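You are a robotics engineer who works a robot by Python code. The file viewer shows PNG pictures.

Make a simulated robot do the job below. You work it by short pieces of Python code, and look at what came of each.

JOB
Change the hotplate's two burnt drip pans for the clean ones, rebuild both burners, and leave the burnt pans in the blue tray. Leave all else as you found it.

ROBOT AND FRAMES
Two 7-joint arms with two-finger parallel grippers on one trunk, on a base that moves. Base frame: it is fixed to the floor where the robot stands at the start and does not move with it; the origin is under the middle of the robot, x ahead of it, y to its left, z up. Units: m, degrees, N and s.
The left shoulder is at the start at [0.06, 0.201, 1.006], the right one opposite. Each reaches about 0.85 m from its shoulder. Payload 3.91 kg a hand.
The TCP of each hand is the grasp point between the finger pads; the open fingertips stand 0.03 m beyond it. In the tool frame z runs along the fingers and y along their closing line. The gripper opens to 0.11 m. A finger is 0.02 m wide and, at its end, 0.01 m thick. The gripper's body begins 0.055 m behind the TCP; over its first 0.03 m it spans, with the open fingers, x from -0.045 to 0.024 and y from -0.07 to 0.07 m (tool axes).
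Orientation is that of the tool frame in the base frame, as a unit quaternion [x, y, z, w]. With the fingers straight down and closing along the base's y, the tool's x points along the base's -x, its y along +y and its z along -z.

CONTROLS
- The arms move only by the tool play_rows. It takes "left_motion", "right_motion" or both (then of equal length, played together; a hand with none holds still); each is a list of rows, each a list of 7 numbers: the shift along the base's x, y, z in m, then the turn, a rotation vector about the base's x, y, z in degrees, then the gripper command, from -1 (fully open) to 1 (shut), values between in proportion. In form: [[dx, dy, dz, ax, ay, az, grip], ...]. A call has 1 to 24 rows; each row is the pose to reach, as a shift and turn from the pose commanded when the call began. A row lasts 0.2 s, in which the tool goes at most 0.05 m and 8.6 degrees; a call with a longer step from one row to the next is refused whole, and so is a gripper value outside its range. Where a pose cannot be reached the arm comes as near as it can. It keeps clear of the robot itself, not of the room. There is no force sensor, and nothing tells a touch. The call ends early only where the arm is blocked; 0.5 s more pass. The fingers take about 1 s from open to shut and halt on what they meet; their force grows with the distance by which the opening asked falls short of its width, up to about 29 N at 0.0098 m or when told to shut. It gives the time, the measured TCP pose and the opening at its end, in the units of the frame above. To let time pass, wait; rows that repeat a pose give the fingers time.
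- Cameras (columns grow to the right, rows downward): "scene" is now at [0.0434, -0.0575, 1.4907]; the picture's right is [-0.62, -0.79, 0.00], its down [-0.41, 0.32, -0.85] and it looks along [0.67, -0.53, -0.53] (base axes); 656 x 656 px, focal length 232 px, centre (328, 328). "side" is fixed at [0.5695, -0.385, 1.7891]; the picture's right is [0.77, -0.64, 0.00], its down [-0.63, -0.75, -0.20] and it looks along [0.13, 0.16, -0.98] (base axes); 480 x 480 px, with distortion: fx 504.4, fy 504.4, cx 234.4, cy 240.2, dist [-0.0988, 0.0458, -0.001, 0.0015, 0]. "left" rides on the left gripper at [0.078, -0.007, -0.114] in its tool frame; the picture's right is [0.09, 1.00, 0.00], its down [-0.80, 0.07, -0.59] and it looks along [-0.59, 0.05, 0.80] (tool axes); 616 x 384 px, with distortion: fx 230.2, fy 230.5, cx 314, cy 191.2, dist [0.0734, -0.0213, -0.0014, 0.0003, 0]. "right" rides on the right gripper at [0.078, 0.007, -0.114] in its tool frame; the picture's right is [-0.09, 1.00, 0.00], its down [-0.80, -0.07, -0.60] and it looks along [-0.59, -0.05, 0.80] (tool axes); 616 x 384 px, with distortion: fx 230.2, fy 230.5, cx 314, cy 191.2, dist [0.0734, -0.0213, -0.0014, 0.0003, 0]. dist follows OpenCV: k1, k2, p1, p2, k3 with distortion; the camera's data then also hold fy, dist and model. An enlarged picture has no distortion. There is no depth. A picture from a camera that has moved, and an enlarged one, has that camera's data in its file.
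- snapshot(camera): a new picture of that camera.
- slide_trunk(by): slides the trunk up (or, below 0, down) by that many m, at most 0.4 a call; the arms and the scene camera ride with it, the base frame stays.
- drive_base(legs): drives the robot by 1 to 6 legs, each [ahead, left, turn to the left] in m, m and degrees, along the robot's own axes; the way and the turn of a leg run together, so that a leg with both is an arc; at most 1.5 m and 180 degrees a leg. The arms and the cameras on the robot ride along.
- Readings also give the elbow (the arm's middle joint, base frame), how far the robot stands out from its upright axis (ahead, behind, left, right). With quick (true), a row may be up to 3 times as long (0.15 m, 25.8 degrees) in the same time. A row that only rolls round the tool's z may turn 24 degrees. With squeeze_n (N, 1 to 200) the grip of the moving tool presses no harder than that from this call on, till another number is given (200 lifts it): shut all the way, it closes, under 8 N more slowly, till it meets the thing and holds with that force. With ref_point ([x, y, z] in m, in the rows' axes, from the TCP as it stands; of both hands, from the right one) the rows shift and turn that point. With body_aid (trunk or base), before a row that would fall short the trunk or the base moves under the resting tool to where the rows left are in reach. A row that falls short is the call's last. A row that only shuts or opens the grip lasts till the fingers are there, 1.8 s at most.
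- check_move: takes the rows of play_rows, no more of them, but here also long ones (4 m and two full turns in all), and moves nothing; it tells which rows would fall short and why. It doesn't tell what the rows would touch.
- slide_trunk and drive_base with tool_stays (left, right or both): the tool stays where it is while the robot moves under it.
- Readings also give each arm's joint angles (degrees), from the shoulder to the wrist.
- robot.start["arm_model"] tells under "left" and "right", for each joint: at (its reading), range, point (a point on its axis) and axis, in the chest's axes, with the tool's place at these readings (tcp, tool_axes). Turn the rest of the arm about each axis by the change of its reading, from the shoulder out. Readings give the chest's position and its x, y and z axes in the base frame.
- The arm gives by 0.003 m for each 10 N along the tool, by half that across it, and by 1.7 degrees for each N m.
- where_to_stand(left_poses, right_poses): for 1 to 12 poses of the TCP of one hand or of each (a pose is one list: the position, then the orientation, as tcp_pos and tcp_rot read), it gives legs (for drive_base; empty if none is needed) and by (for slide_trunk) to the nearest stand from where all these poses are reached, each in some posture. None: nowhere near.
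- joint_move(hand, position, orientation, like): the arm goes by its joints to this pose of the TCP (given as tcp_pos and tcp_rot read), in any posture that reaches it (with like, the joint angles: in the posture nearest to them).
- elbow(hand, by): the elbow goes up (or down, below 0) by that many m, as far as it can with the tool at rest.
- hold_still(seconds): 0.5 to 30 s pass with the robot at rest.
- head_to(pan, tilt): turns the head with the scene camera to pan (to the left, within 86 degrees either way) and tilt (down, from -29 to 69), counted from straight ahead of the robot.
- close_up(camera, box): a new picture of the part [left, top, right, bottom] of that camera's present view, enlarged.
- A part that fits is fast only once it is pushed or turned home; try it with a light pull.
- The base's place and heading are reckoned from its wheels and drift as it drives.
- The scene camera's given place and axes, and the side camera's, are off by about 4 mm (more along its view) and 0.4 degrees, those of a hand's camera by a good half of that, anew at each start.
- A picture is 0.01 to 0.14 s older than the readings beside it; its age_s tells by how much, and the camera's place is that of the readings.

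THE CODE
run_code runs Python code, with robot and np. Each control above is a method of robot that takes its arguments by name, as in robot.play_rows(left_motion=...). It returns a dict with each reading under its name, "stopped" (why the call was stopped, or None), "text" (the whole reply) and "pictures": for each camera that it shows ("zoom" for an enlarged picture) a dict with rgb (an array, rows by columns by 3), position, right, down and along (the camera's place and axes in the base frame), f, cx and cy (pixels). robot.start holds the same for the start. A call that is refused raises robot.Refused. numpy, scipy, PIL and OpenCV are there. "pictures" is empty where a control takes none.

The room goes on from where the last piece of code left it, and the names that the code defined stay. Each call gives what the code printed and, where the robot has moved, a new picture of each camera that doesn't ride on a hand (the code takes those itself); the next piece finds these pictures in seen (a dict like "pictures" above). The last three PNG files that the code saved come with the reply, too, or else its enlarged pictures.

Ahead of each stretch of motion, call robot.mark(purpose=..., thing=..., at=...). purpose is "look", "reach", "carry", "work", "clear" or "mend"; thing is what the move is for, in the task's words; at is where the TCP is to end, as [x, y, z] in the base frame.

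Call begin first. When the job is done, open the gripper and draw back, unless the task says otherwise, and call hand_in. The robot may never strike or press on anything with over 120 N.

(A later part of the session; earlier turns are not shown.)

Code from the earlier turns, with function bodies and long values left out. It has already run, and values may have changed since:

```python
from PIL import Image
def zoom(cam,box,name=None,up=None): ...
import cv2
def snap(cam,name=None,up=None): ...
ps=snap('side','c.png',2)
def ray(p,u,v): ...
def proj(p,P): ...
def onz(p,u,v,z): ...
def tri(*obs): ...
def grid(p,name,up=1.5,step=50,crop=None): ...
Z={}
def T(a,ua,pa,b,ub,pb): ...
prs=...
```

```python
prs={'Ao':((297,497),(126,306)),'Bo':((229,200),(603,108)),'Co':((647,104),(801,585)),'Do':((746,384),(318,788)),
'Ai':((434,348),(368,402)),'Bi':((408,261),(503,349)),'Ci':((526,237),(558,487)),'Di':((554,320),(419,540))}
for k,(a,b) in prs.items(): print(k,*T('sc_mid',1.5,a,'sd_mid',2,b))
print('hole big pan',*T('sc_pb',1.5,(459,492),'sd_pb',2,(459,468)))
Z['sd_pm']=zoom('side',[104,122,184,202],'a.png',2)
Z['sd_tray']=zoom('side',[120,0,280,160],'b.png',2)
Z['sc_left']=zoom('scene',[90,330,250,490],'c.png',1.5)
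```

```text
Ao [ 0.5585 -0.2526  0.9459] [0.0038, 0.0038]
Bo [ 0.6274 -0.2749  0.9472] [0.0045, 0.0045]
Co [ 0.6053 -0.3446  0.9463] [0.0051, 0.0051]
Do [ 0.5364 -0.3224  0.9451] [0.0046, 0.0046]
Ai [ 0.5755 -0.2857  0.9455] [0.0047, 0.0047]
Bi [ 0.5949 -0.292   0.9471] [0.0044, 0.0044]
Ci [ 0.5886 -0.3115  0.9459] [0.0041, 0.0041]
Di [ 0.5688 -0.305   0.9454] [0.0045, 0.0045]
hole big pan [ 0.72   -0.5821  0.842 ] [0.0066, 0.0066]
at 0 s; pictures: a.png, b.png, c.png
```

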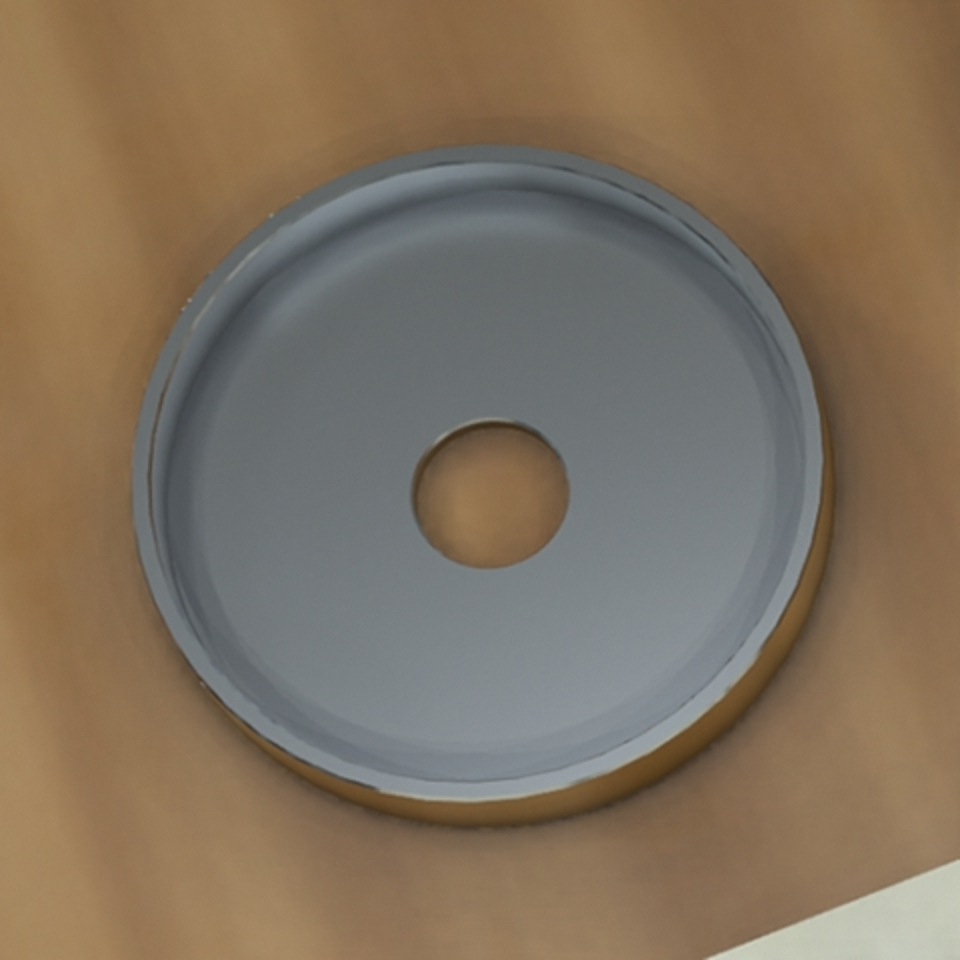

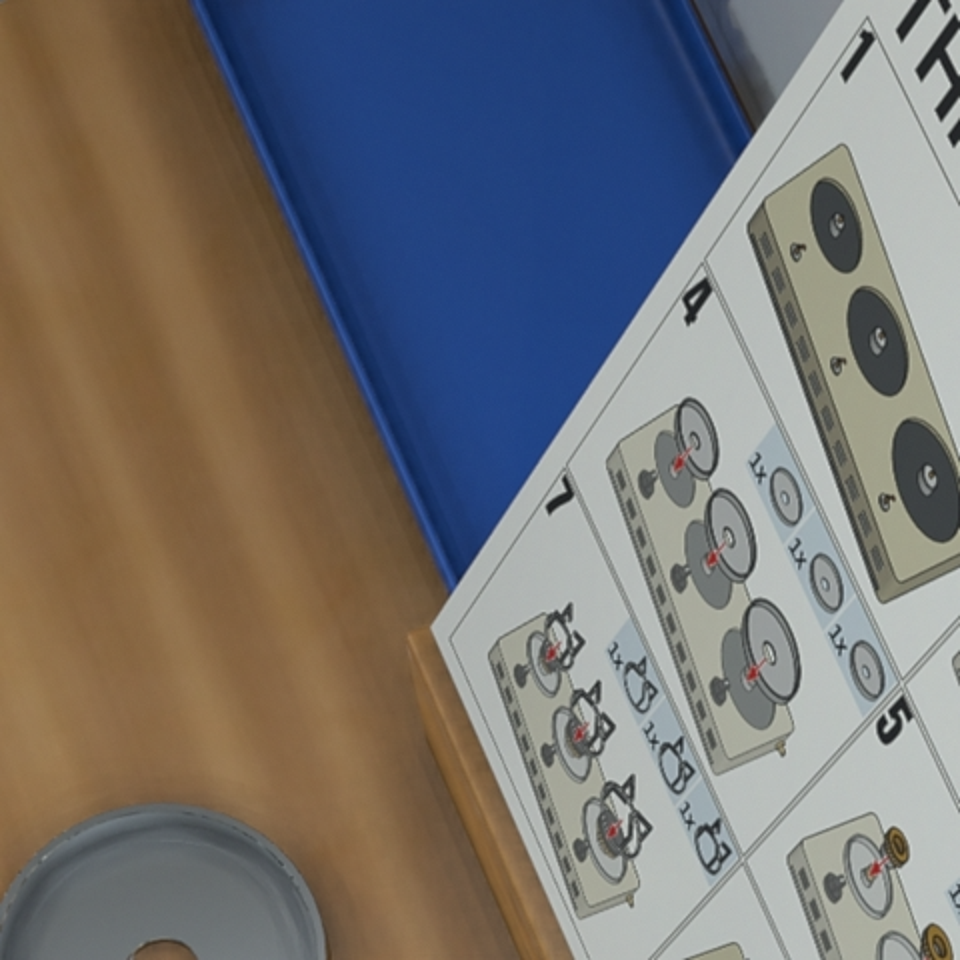

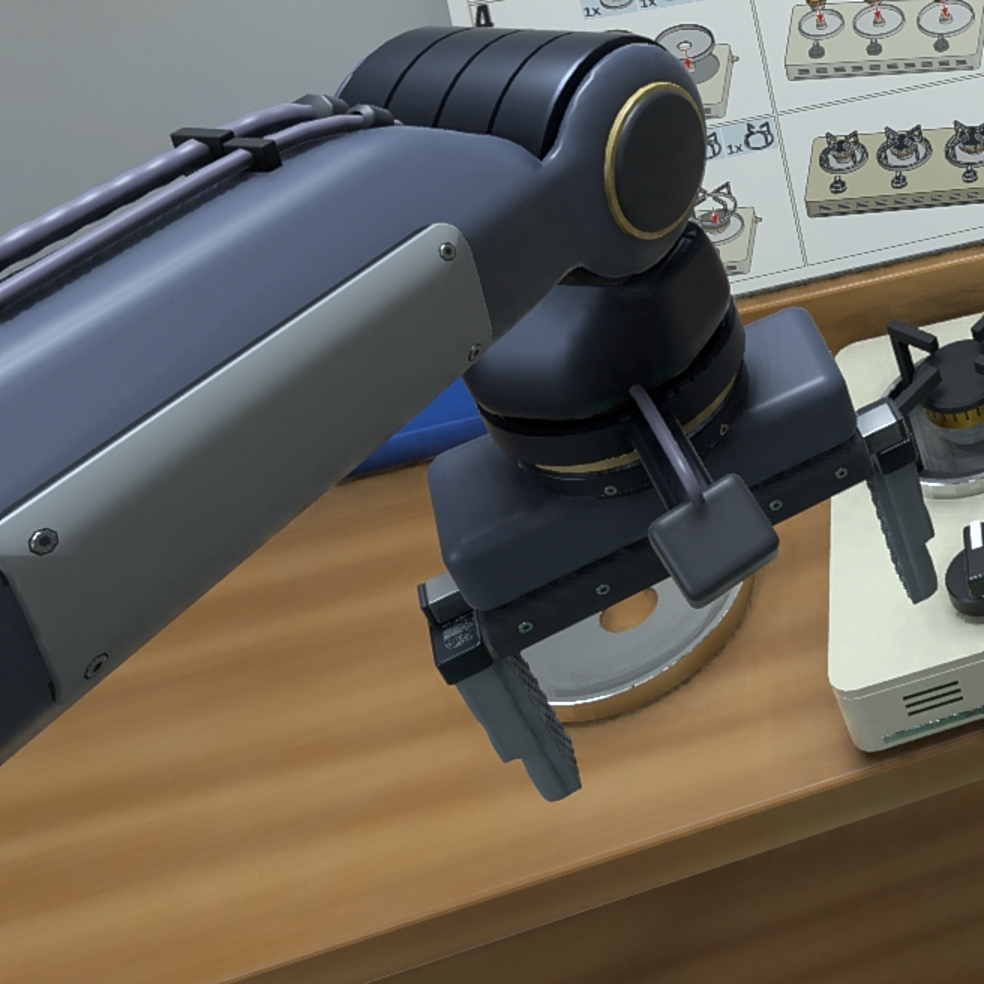

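```python
print('hole mid pan',*T('sc_left',1.5,(628,609),'sd_pm',2,(490,493)))
th=np.radians(-18.0); U=np.array([np.cos(th),np.sin(th),0]); V=np.array([-np.sin(th),np.cos(th),0])
def tb(P): return np.array([P@U,P@V,P[2]])
zt=0.84
for n,(u,v,z) in dict(tblFL=(65,72,zt),tblF=(390,955,zt),tblBR=(892,888,zt),tblR=(760,957,zt),hpFL=(196,455,.895),hpFR=(370,922,.895),hpBR=(607,822,.895),hpBL=(417,368,.895),
   trayF0=(305,0,.86),trayF1=(390,190,.86),trayB0=(475,0,.86),standL=(375,210,.88),standR=(555,635,.88),big=(483,767,.905),mid=(416,600,.905),small=(362,466,.905),pm=(289,325,.84),pb=(732,741,.84),baseF=(235,740,.25),baseF2=(110,560,.25)).items():
    P=onz(ps,u/2,v/2,z); print(n,P,tb(P))
sc=robot.start['pictures']['scene']
for n,a,b in [('boardTR',(285.5,278.5),(822,498)),('boardBR',(299.5,357),(567,622))]:
    P,e=tri((sc,*a),(ps,b[0]/2,b[1]/2)); print(n,P,tb(P),e)
P=onz(sc,154.5,294,1.17); print('boardTL',P,tb(P))
Z['sd_lf']=zoom('side',[0,195,80,275],'a.png',2)
Z['sd_rf']=zoom('side',[35,400,115,480],'b.png',2)
Z['sc_rf']=zoom('scene',[345,345,425,425],'c.png',1.5)
```

```text
hole mid pan [ 0.6599 -0.0005  0.8432] [0.0023, 0.0023]
tblFL [0.6522 0.3946 0.84  ] [0.4984 0.5768 0.84  ]
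tblF [ 0.3641 -0.5195  0.84  ] [ 0.5069 -0.3816  0.84  ]
tblBR [ 0.7475 -0.7716  0.84  ] [ 0.9493 -0.5029  0.84  ]
tblR [ 0.6154 -0.7357  0.84  ] [ 0.8127 -0.5095  0.84  ]
hpFL [ 0.5132 -0.0629  0.895 ] [0.5075 0.0988 0.895 ]
hpFR [ 0.3801 -0.4802  0.895 ] [ 0.5099 -0.3392  0.895 ]
hpBR [ 0.5878 -0.5469  0.895 ] [ 0.728  -0.3385  0.895 ]
hpBL [ 0.7214 -0.1296  0.895 ] [0.7261 0.0996 0.895 ]
trayF0 [0.8977 0.2789 0.86  ] [0.7676 0.5427 0.86  ]
trayF1 [0.826 0.044 0.86 ] [0.7719 0.2971 0.86  ]
trayB0 [1.0361 0.1605 0.86  ] [0.9358 0.4728 0.86  ]
standL [0.7956 0.0274 0.88  ] [0.7482 0.2719 0.88  ]
standR [ 0.6597 -0.3975  0.88  ] [ 0.7503 -0.1742  0.88  ]
big [ 0.5369 -0.4424  0.905 ] [ 0.6474 -0.2549  0.905 ]
mid [ 0.584  -0.2959  0.905 ] [ 0.6469 -0.1009  0.905 ]
small [ 0.6232 -0.1718  0.905 ] [0.6458 0.0292 0.905 ]
pm [0.6614 0.0036 0.84  ] [0.628  0.2078 0.84  ]
pb [ 0.7246 -0.5777  0.84  ] [ 0.8677 -0.3255  0.84  ]
baseF [ 0.2525 -0.2178  0.25  ] [ 0.3075 -0.1291  0.25  ]
baseF2 [0.2676 0.123  0.25  ] [0.2165 0.1997 0.25  ]
boardTR [ 0.803  -0.4425  1.1925] [ 0.9004 -0.1727  1.1925] [0.0073, 0.0073]
boardBR [ 0.6672 -0.4001  0.9254] [ 0.7582 -0.1744  0.9254] [0.0058, 0.0058]
boardTL [ 0.9956 -0.0457  1.17  ] [0.961  0.2641 1.17  ]
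at 0 s; pictures: a.png, b.png, c.png
```

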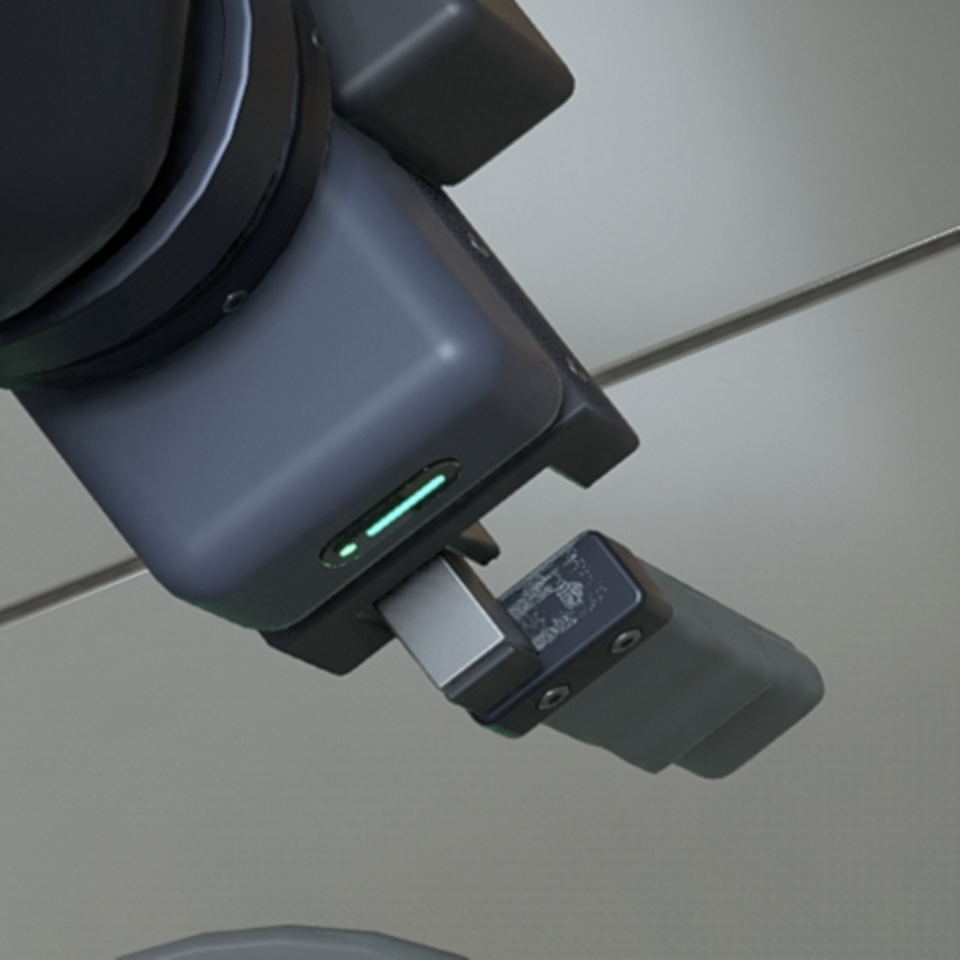

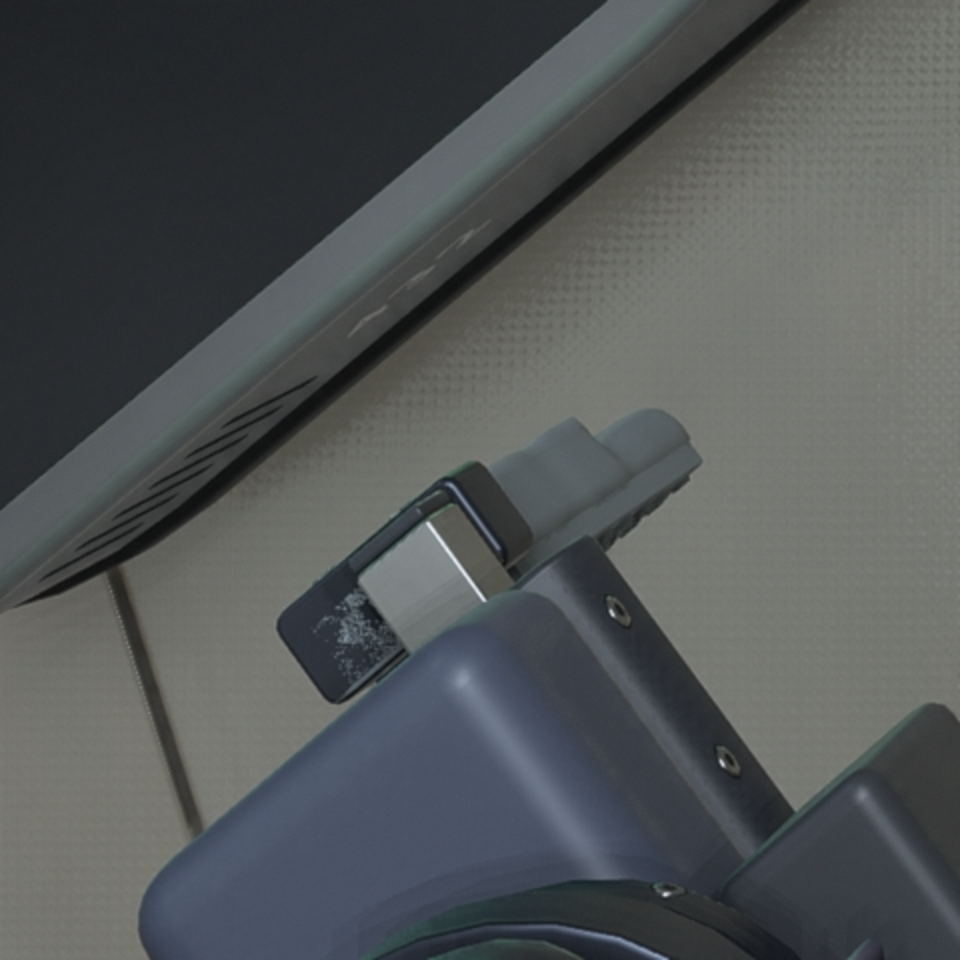

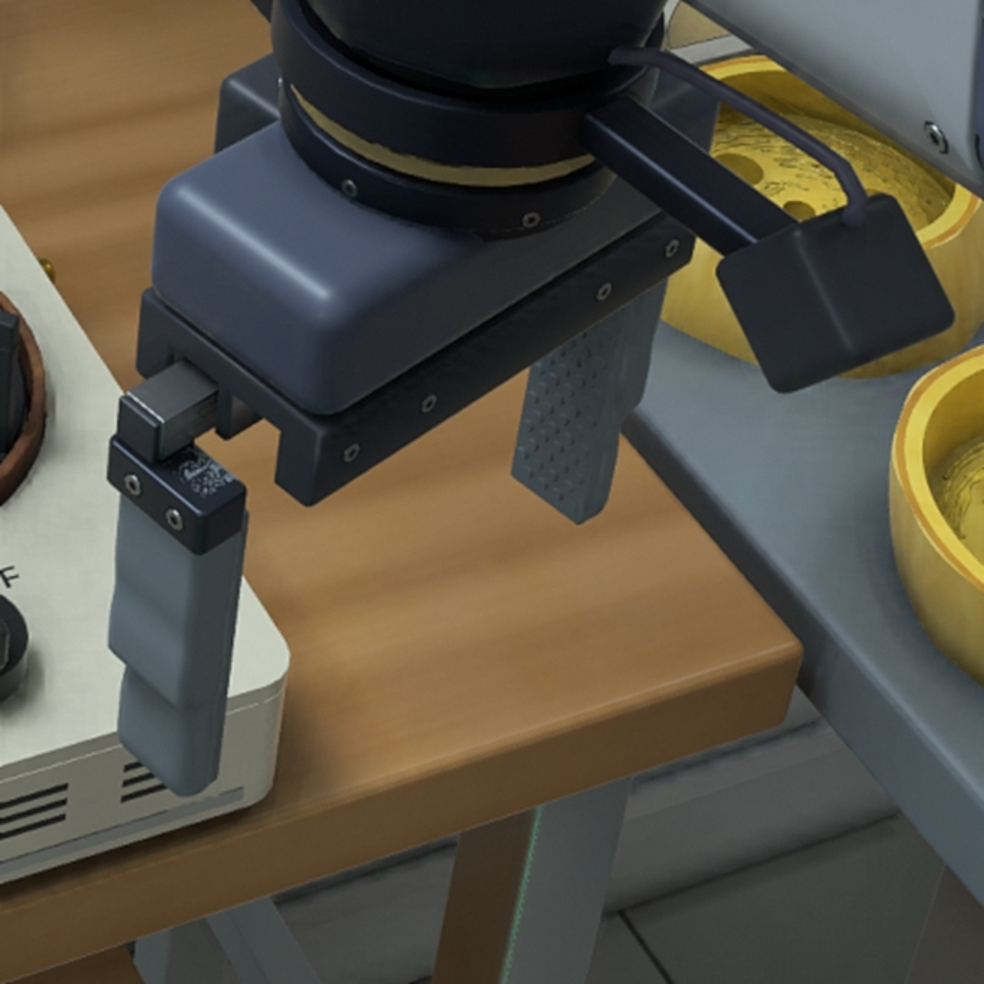

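```python
from scipy.spatial.transform import Rotation as Rot
ST0={h:(np.array(robot.start[h+'_tcp_pos']),np.array(robot.start[h+'_tcp_rot']),robot.start[h+'_grip_width']) for h in('left','right')}
Z['l_a']=zoom('left',[120,110,260,250],'a.png',2)
Z['l_b']=zoom('left',[350,125,490,265],'b.png',2)
Z['l_c']=zoom('left',[20,90,170,240],'c.png',2)
for k in('l_a','l_b','l_c'): print(Z[k]['rgb'].shape,Z[k]['f'],Z[k]['cx'],Z[k]['cy'],Z[k]['position'])
```

```text
(385, 616, 3) 640.7 642.0 222.6 [ 0.3662 -0.049   1.1533]
(385, 616, 3) 639.3 22.0 181.8 [ 0.3662 -0.049   1.1533]
(385, 616, 3) 610.5 793.9 258.6 [ 0.3662 -0.049   1.1533]
at 0 s; pictures: a.png, b.png, c.png
```

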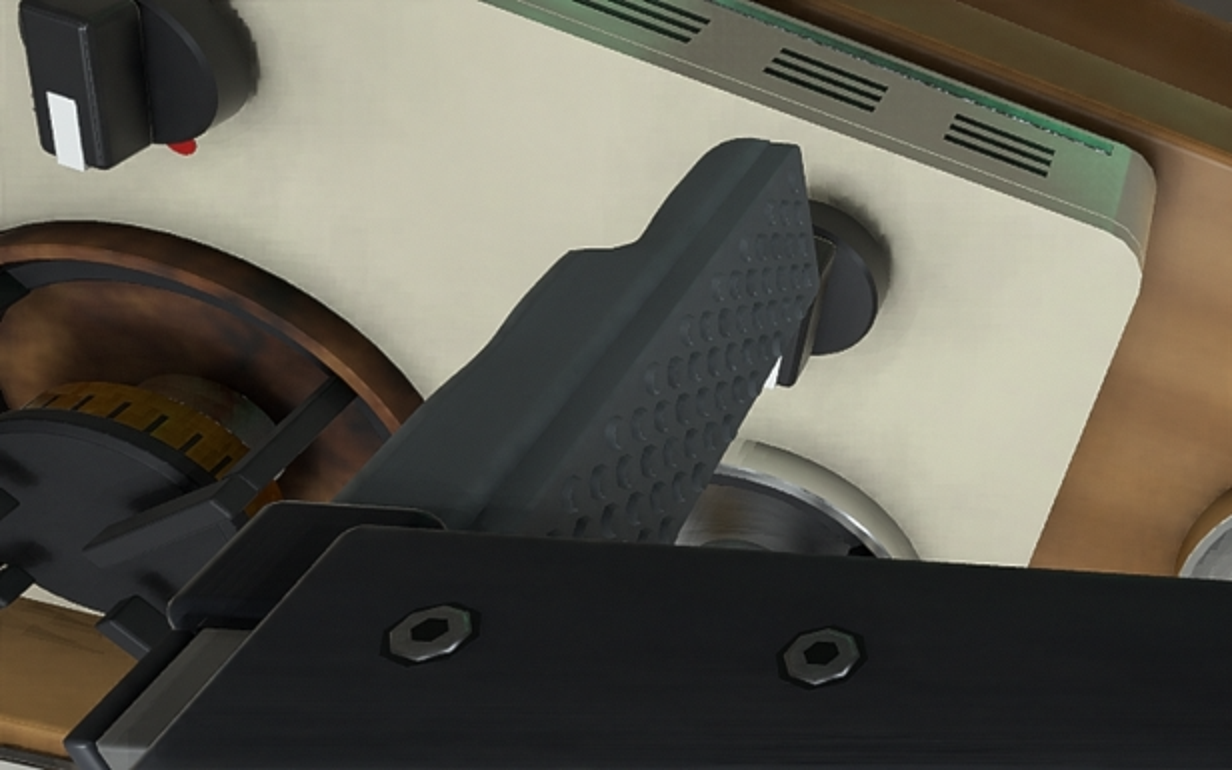

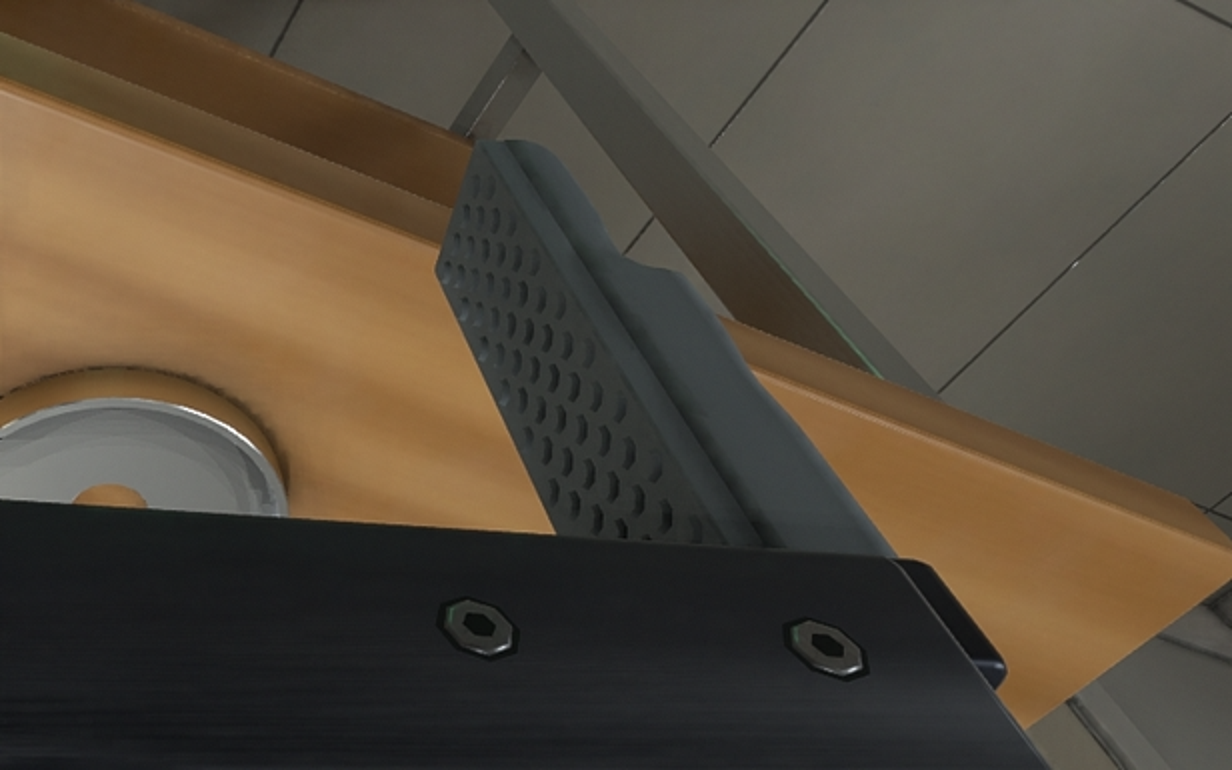

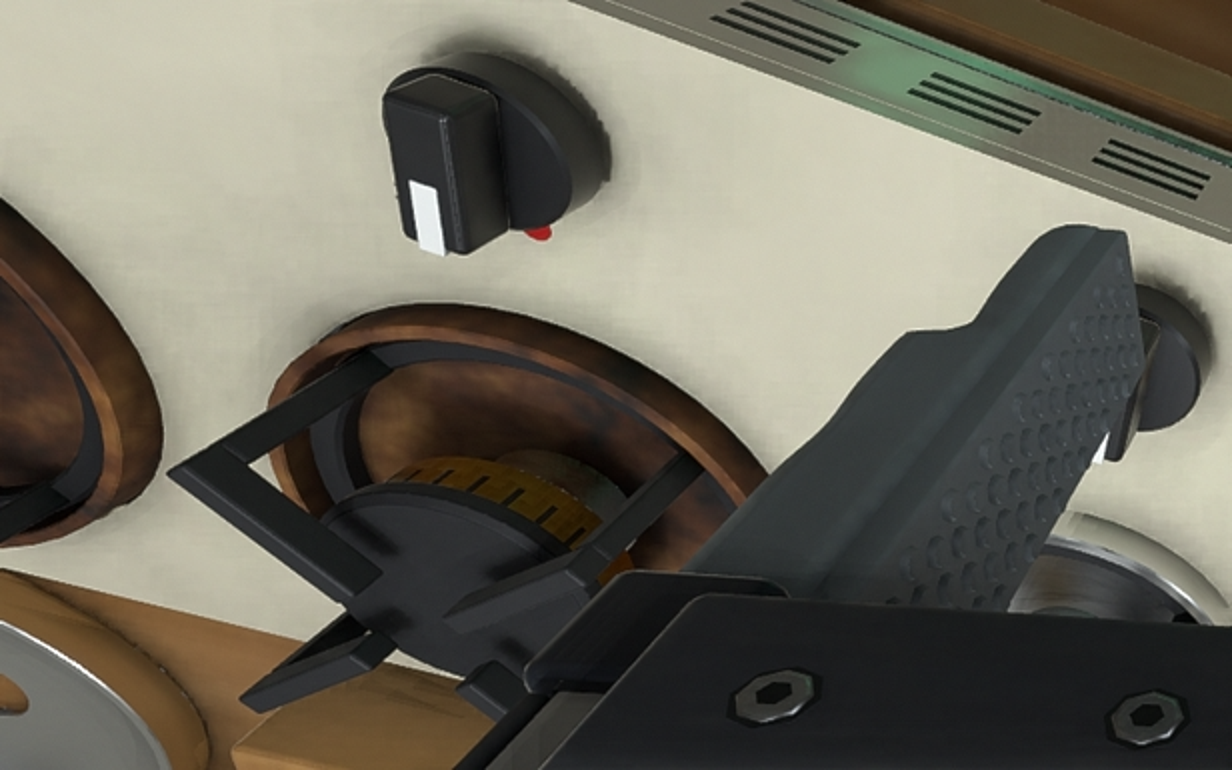

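```python
Z['r_a']=zoom('right',[130,130,270,270],'a.png',2)
Z['r_b']=zoom('right',[350,115,490,255],'b.png',2)
Z['r_c']=zoom('right',[255,135,355,235],'c.png',2)
for k in('r_a','r_b','r_c'): print(Z[k]['rgb'].shape,Z[k]['f'],Z[k]['cx'],Z[k]['cy'],Z[k]['position'])
```

```text
(385, 616, 3) 639.7 615.3 168.3 [ 0.2272 -0.4073  1.1633]
(385, 616, 3) 639.7 22.0 209.0 [ 0.2272 -0.4073  1.1633]
(385, 616, 3) 890.8 342.5 215.9 [ 0.2272 -0.4073  1.1633]
at 0 s; pictures: a.png, b.png, c.png
```

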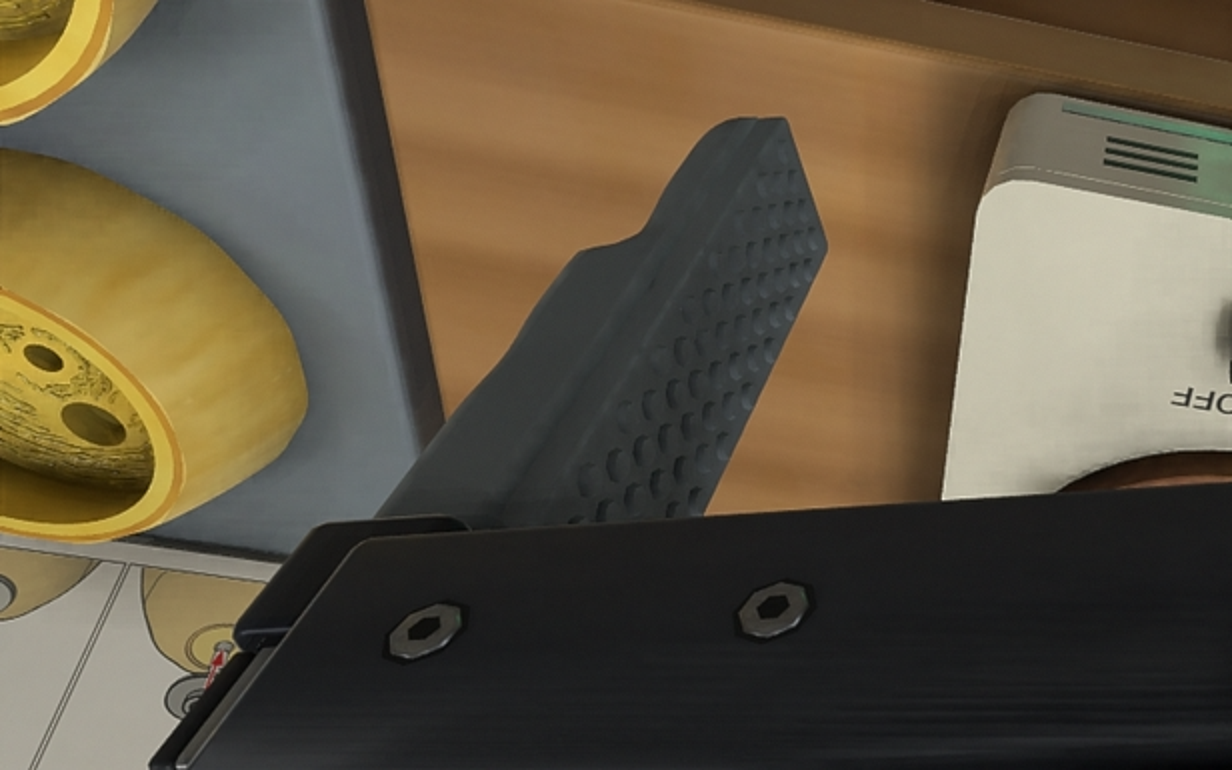

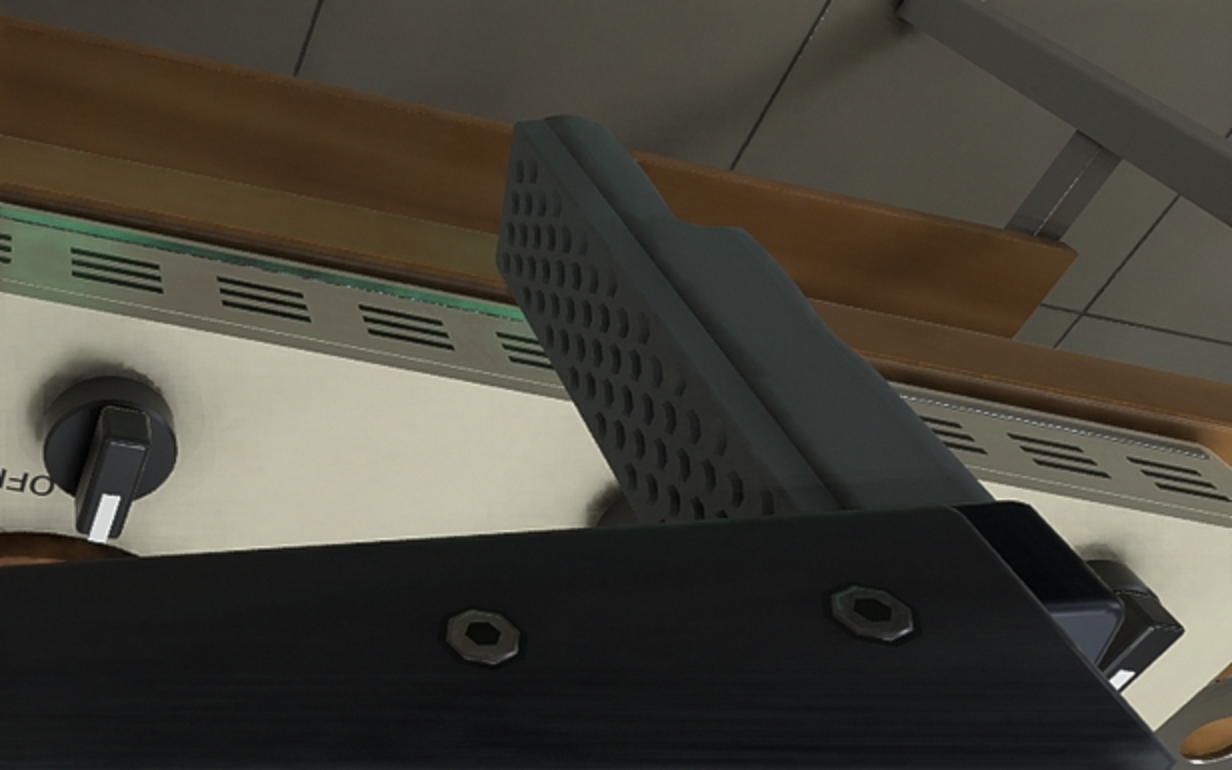

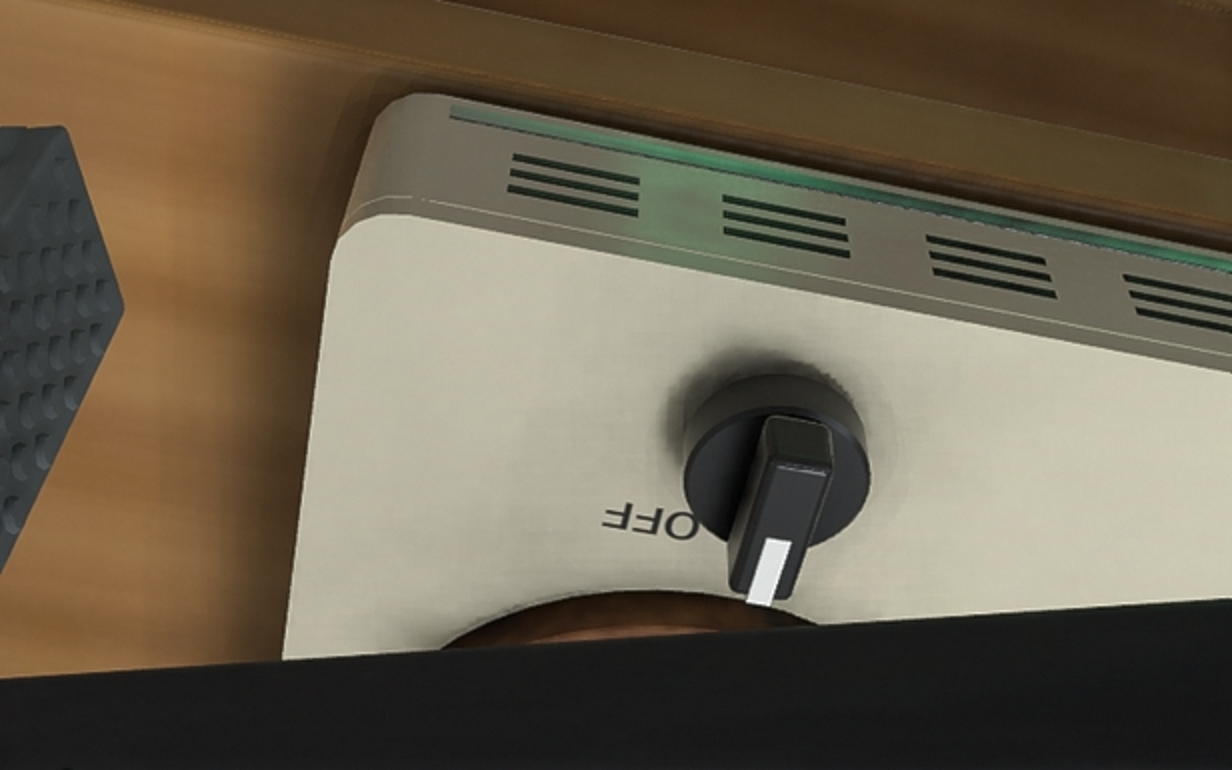

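```python
Z['sd_k']=zoom('side',[100,235,200,335],'a.png',2)
Z['sd_k2']=zoom('side',[145,365,225,445],'b.png',2)
Z['sc_k']=zoom('scene',[222,385,312,460],'c.png',1.5)
```

```text
at 0 s; pictures: a.png, b.png, c.png
```

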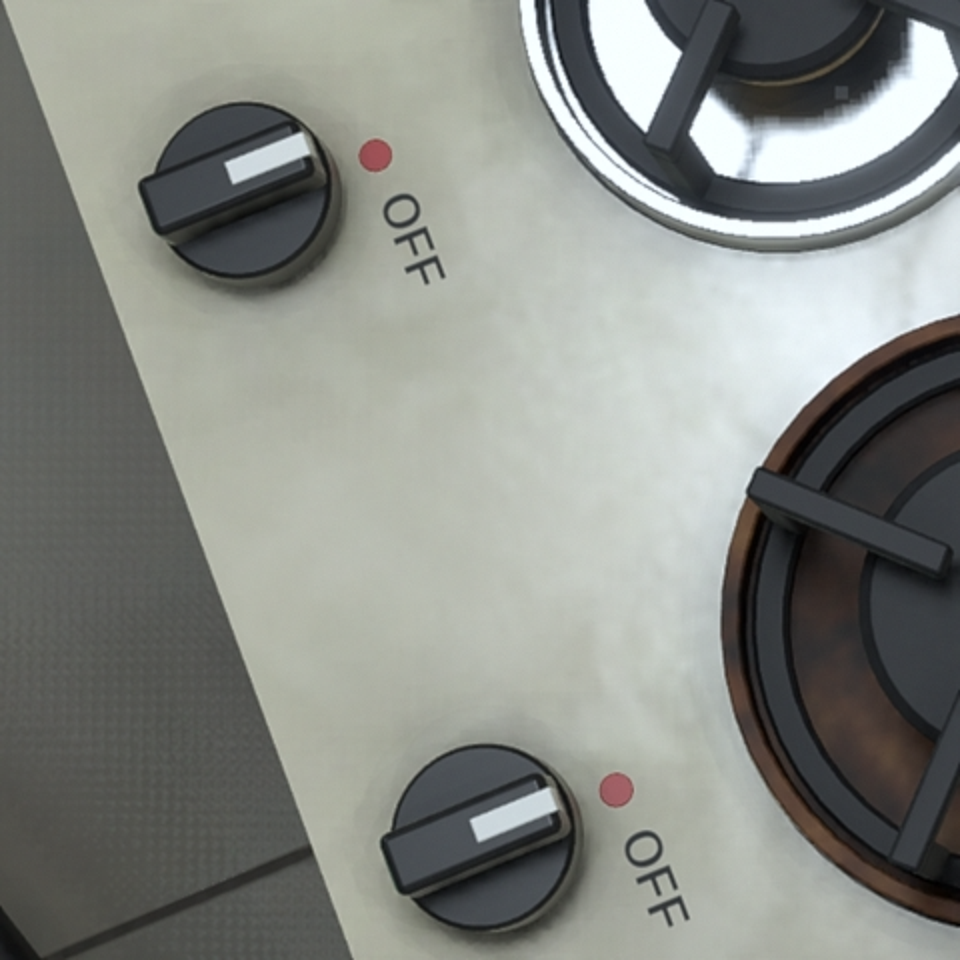

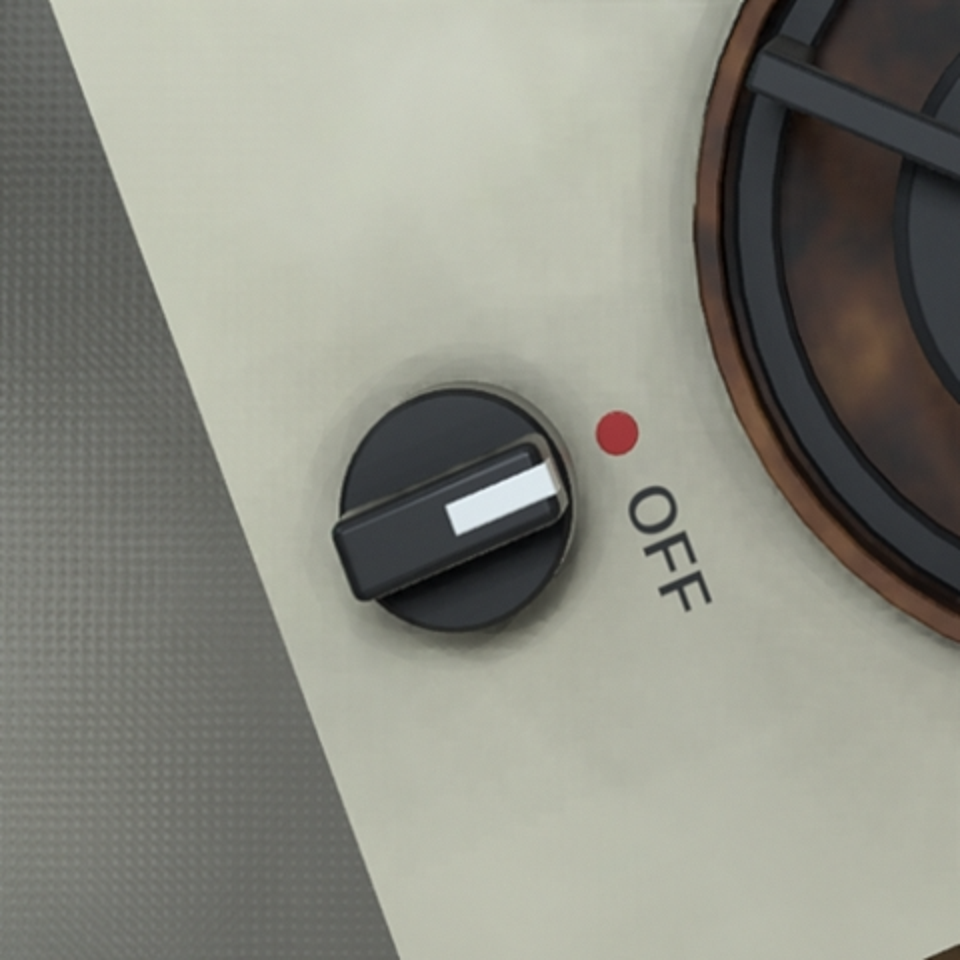

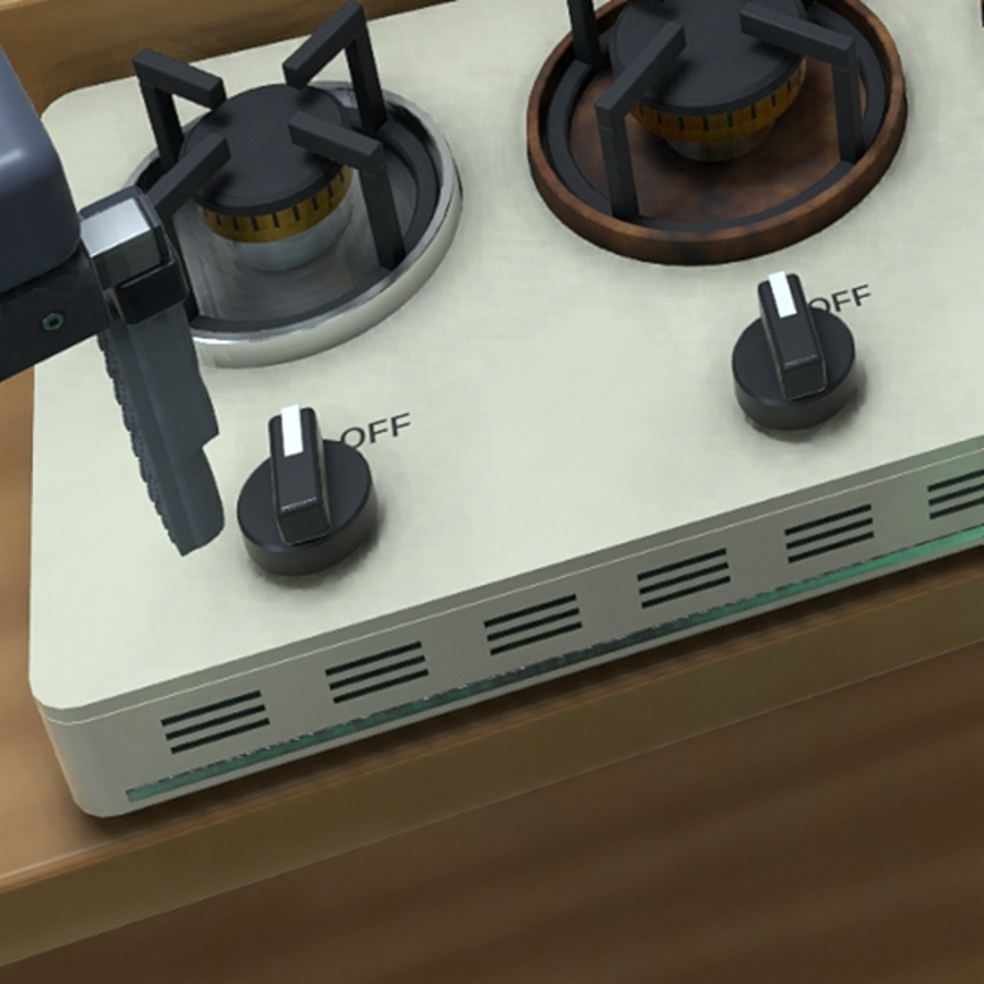

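```python
from scipy.optimize import least_squares
def camR(p):
    R=np.stack([p['right'],p['down'],p['along']],1).astype(float)
    u,s,vt=np.linalg.svd(R); return u@vt
def tool_of(rd,h): return np.array(rd[h+'_tcp_pos'],float),Rot.from_quat(rd[h+'_tcp_rot']).as_matrix(),rd[h+'_grip_width']
MNT={}
for h in('left','right'):
    p=robot.start['pictures'][h]; t,R,w=tool_of(robot.start,h)
    MNT[h]=(R.T@(p['position']-t),R.T@camR(p)); print(h,MNT[h][0],MNT[h][1].T)
for k,p in Z.items():
    p['cam']={'sc':'scene','sd':'side','l':'left','r':'right'}[k.split('_')[0]]; p['ep']=0
    p['tools']={h:tool_of(robot.start,h) for h in('left','right')}
OBS=[]
def add(pic,up,sig=1.5,**pts):
    for n,(u,v) in pts.items(): OBS.append((pic,n,u/up,v/up,sig/up))
add('sd_k',2,kSn=(229.5,173),kSf=(308,144),kMn=(474,831),kMf=(554,798))
add('sd_k2',2,kBn=(451.5,521),kBf=(551.5,477.5))
add('sc_k',1.5,kSn=(294,453),kSf=(290,406),kMn=(787,315),kMf=(778,272),v1l=(162,723),v1r=(260,693),v2l=(327,673),v2r=(420,645))
add('sc_mid',1.5,kMn=(631.5,873),kMf=(610.5,796))
add('sc_big',1.5,kBn=(727.5,805),kBf=(694,737))
add('l_a',2,kMn=(60.5,95),kMf=(71.5,167),v1l=(1050,175),v1r=(944,136),v2l=(880,108),v2r=(764,70),L_sA=(430,630),L_sB=(821,654))
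add('l_c',2,kMn=(422.5,183),kMf=(432.5,252))
add('l_b',2,L_sC=(479,625),L_sD=(827,646))
add('r_b',2,kBn=(111,495),kBf=(97,541),R_sC=(482,634),R_sD=(871,611))
add('r_b',2,sig=3,v2l=(1109,476),v2r=(1033,459))
add('r_c',2,kBn=(778.5,539.5),kBf=(758,603.5))
add('r_a',2,R_sA=(424,629),R_sB=(773,608))
add('sc_left',1.5,L_sD=(526,627),L_sC=(602,590),L_sB=(775,505),L_sA=(841,473),pmh=(628,609))
add('sc_k',1.5,L_sA=(52,322))
add('sc_rf',1.5,R_sD=(351,453),R_sC=(429,403),R_sB=(603,291),R_sA=(671,247),R_mPb=(133,484),R_mPa=(175,519))
add('sd_rf',2,sig=3,R_tD=(618,610),R_tC=(728,761))
add('sd_lf',2,sig=3,L_mNa=(553,696),L_mNb=(625,640),L_tA=(575,370),L_tB=(477,244))
add('l_a',2,sig=3,L_fNa=(799,145),L_fNb=(818,285)); add('l_b',2,sig=3,L_fPa=(477,142),L_fPb=(436,270))
add('r_a',2,sig=3,R_fNa=(786,118),R_fNb=(828,247)); add('r_b',2,sig=3,R_fPa=(515,124),R_fPb=(497,262))
add('sc_rf',1.5,sig=3,R_fNa=(580,523),R_fNb=(512,473)); add('sc_k',1.5,sig=3,L_fNa=(183,555))
add('sd_pm',2,sig=3,pmh=(490,493)); add('sc_pb',1.5,sig=2,pbh=(459,492)); add('sd_pb',2,sig=3,pbh=(459,468))
gb={'Ao':((351,489),(150,357)),'Bo':((204,187),(642,148)),'Co':((630,88),(853,661)),'Do':((812,374),(352,880)),
'Ai':((467,331),(413,468)),'Bi':((427,257),(537,420)),'Ci':((533,231),(585,543)),'Di':((573,305),(463,595))}
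for k,(a,b) in gb.items(): add('sc_big',1.5,4,**{'gB'+k:a}); add('sd_big',2,4,**{'gB'+k:b})
for k,(a,b) in prs.items(): add('sc_mid',1.5,4,**{'gM'+k:a}); add('sd_mid',2,4,**{'gM'+k:b})
# tool shape parameters
G0=np.array([.024,.024,.045,-.063,.024, .01,.03,0., .007,.016,-.048]); GS=np.array([.002,.01,.01,.01,.002,.001,.0005,.0005,.004,.01,.01])
def toolpt(n,g,w):
    xs,a,b,zs,xt,fw,fz,fo,mx,my,mz=g
    if n[0] in 'st': return np.array([xs if n[0]=='s' else -xt,{'A':-b,'B':-a,'C':a,'D':b}[n[1]],zs])
    s=1 if n[1]=='P' else -1; e=1 if n[2]=='a' else -1
    if n[0]=='f': return np.array([e*fw,s*(w/2+fo),fz])
    if n[0]=='m': return np.array([e*mx,s*(w/2+my),mz])
CAMS=['scene','side','left','right']
CS={'scene':[.003,.003,.005]+[np.radians(.35)]*3,'side':[.003,.003,.005]+[np.radians(.35)]*3,'left':[.002,.002,.003]+[np.radians(.2)]*3,'right':[.002,.002,.003]+[np.radians(.2)]*3}
CORR={c:np.zeros(6) for c in CAMS}; EP=np.zeros(3); CUR=0; WP={}; G=G0.copy()
def epT(ep,e):
    # frame of epoch ep -> current frame
    if ep==CUR: return np.eye(3),np.zeros(3)
    return Rot.from_rotvec([0,0,e[2]]).as_matrix(),np.array([e[0],e[1],0])
def corrected(p,corr=None,e=None):
    corr=CORR if corr is None else corr; e=EP if e is None else e
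    c=corr[p['cam']]; R=camR(p) if '_R' not in p else p['_R']; p['_R']=R
    t=np.array(p['position'])+R@c[:3]; R=R@Rot.from_rotvec(c[3:]).as_matrix()
    A,b=epT(0 if p['cam']=='side' else p['ep'],e); R=A@R; t=A@t+b
    q=dict(p); q['position']=t; q['right'],q['down'],q['along']=R.T; return q
def BA(verbose=True):
    global EP,G
    names=sorted({o[1] for o in OBS if o[1][1]!='_'})
    names=[n for n in names if len({o[0] for o in OBS if o[1]==n})>1]
    ob=[o for o in OBS if o[1][1]=='_' or o[1] in names]
    for n in names:
        if n not in WP: WP[n]=tri(*[(corrected(Z[o[0]]),o[2],o[3]) for o in OBS if o[1]==n])[0]
    x0=np.concatenate([CORR[c] for c in CAMS]+[EP,G]+[WP[n] for n in names]); ng=len(G0)
    pics=sorted({o[0] for o in ob})
    def res(x):
        corr={c:x[6*i:6*i+6] for i,c in enumerate(CAMS)}; e=x[24:27]; g=x[27:27+ng]; W=dict(zip(names,x[27+ng:].reshape(-1,3)))
        Q={k:corrected(Z[k],corr,e) for k in pics}; out=[]
        for k,n,u,v,s in ob:
            p=Z[k]
            if n[1]=='_':
                h={'L':'left','R':'right'}[n[0]]; t,R,w=p['tools'][h]
                if p['cam']==h: R=p['_R']@MNT[h][1].T; t=p['position']-R@MNT[h][0]
                A,b=epT(p['ep'],e); P=A@(t+R@toolpt(n[2:],g,w))+b
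            else: P=W[n]
            d=np.linalg.norm(P-Q[k]['position']); own=(n[1]=='_' and p['cam']==h)
            s2=np.hypot(s,0 if (own or (p['cam']=='side' and n[1]!='_')) else .00025*p['f']/d)
            out+=list((proj(Q[k],P)[0]-(u,v))/s2)
        for c in CAMS: out+=list(corr[c]/CS[c])
        out+=list(e/[.02,.02,.03]); out+=list((g-G0)/GS)
        return np.array(out)
    r=least_squares(res,x0,x_scale=.001,loss='soft_l1',f_scale=2)
    x=r.x
    for i,c in enumerate(CAMS): CORR[c]=x[6*i:6*i+6].copy()
    EP=x[24:27].copy(); G=x[27:27+ng].copy(); WP.update(dict(zip(names,x[27+ng:].reshape(-1,3))))
    sd=np.sqrt(np.diag(np.linalg.inv(r.jac.T@r.jac)))
    if verbose:
        for i,c in enumerate(CAMS): print(c,CORR[c][:3]*1000,np.degrees(CORR[c][3:]),'sd',sd[6*i:6*i+3]*1000,np.degrees(sd[6*i+3:6*i+6]))
        print('EP',EP,'G',G); f=r.fun[:2*len(ob)].reshape(-1,2); print('rms',np.sqrt((f**2).mean()))
        for o,ff in zip(ob,f):
            if np.abs(ff).max()>2: print('  out',o[0],o[1],ff)
        for i,n in enumerate(names): print(n,WP[n],sd[27+ng+3*i:30+ng+3*i]*1000)
BA()
```

```text
left [ 0.0773 -0.0059 -0.1135] [[ 0.086   0.9963  0.002 ]
 [-0.8005  0.0703 -0.5952]
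 [-0.5931  0.0496  0.8036]]
right [ 0.0787  0.0068 -0.114 ] [[-0.0882  0.9961  0.0011]
 [-0.8012 -0.0703 -0.5942]
 [-0.5918 -0.0533  0.8043]]
scene [-0.14    2.0991  4.7481] [-0.0707 -0.547  -0.351 ] sd [1.0348 1.158  0.6818] [0.1035 0.085  0.0516]
side [-0.3105  2.8541 -1.1867] [-0.0546 -0.2828  0.048 ] sd [2.0573 1.7673 1.0988] [0.1234 0.1564 0.0746]
left [1.1163 0.8791 1.0592] [-0.0043  0.4036  0.0091] sd [0.1503 0.4358 0.7614] [0.1236 0.0845 0.0546]
right [-0.7252  1.4064  2.2398] [ 0.0324 -0.0849  0.0341] sd [0.1431 0.4235 0.765 ] [0.1094 0.0778 0.056 ]
EP [-0. -0. -0.] G [ 0.0233  0.0251  0.0457 -0.0637  0.0233  0.0094  0.0299  0.0006  0.0055  0.0158 -0.0479]
rms 0.34591232064831345
gBAi [ 0.5248 -0.4292  0.9463] [0.7531 0.6362 1.4444]
gBAo [ 0.5044 -0.3897  0.9474] [0.7138 0.586  1.3814]
gBBi [ 0.5443 -0.4358  0.9463] [0.7707 0.6348 1.4765]
gBBo [ 0.5837 -0.4149  0.9469] [0.8111 0.6235 1.5127]
gBCi [ 0.5381 -0.4547  0.9468] [0.7709 0.6553 1.4851]
gBCo [ 0.5585 -0.4944  0.9471] [0.8113 0.7071 1.5561]
gBDi [ 0.5186 -0.4485  0.9463] [0.7471 0.6442 1.4536]
gBDo [ 0.4788 -0.4694  0.9473] [0.7139 0.6624 1.4207]
gMAi [ 0.5717 -0.2819  0.9465] [0.7236 0.5316 1.352 ]
gMAo [ 0.5544 -0.2492  0.9471] [0.69   0.4924 1.3051]
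gMBi [ 0.5911 -0.2882  0.9477] [0.732  0.5122 1.3791]
gMBo [ 0.6236 -0.271   0.9474] [0.7731 0.527  1.4129]
gMCi [ 0.5848 -0.3077  0.9467] [0.7344 0.5261 1.3898]
gMCo [ 0.6018 -0.3405  0.9469] [0.7636 0.5463 1.4438]
gMDi [ 0.5651 -0.3012  0.9465] [0.7081 0.5101 1.3581]
gMDo [ 0.5327 -0.3187  0.9468] [0.6778 0.5059 1.3311]
kBf [ 0.444  -0.4143  0.9238] [0.5124 0.3445 0.9535]
kBn [ 0.4295 -0.4097  0.9237] [0.5052 0.3401 0.9502]
kMf [ 0.4909 -0.2671  0.9239] [0.4886 0.2986 0.898 ]
kMn [ 0.4762 -0.2623  0.924 ] [0.4781 0.2966 0.8937]
kSf [ 0.5302 -0.1436  0.9239] [0.5434 0.3699 1.0608]
kSn [ 0.5157 -0.1388  0.9241] [0.5338 0.3615 1.0521]
pbh [ 0.717  -0.5759  0.8438] [1.2611 0.9538 1.944 ]
pmh [0.6544 0.0025 0.8434] [0.9947 0.7418 1.6445]
v1l [ 0.4984 -0.0888  0.8768] [1.6754 0.4869 2.8016]
v1r [ 0.4895 -0.1115  0.8794] [1.3682 0.5362 2.3799]
v2l [ 0.4851 -0.1265  0.8782] [0.7467 0.4453 1.3049]
v2r [ 0.478  -0.1497  0.8784] [0.6963 0.4128 1.2398]
at 0 s; pictures: none, as the robot has not moved
```

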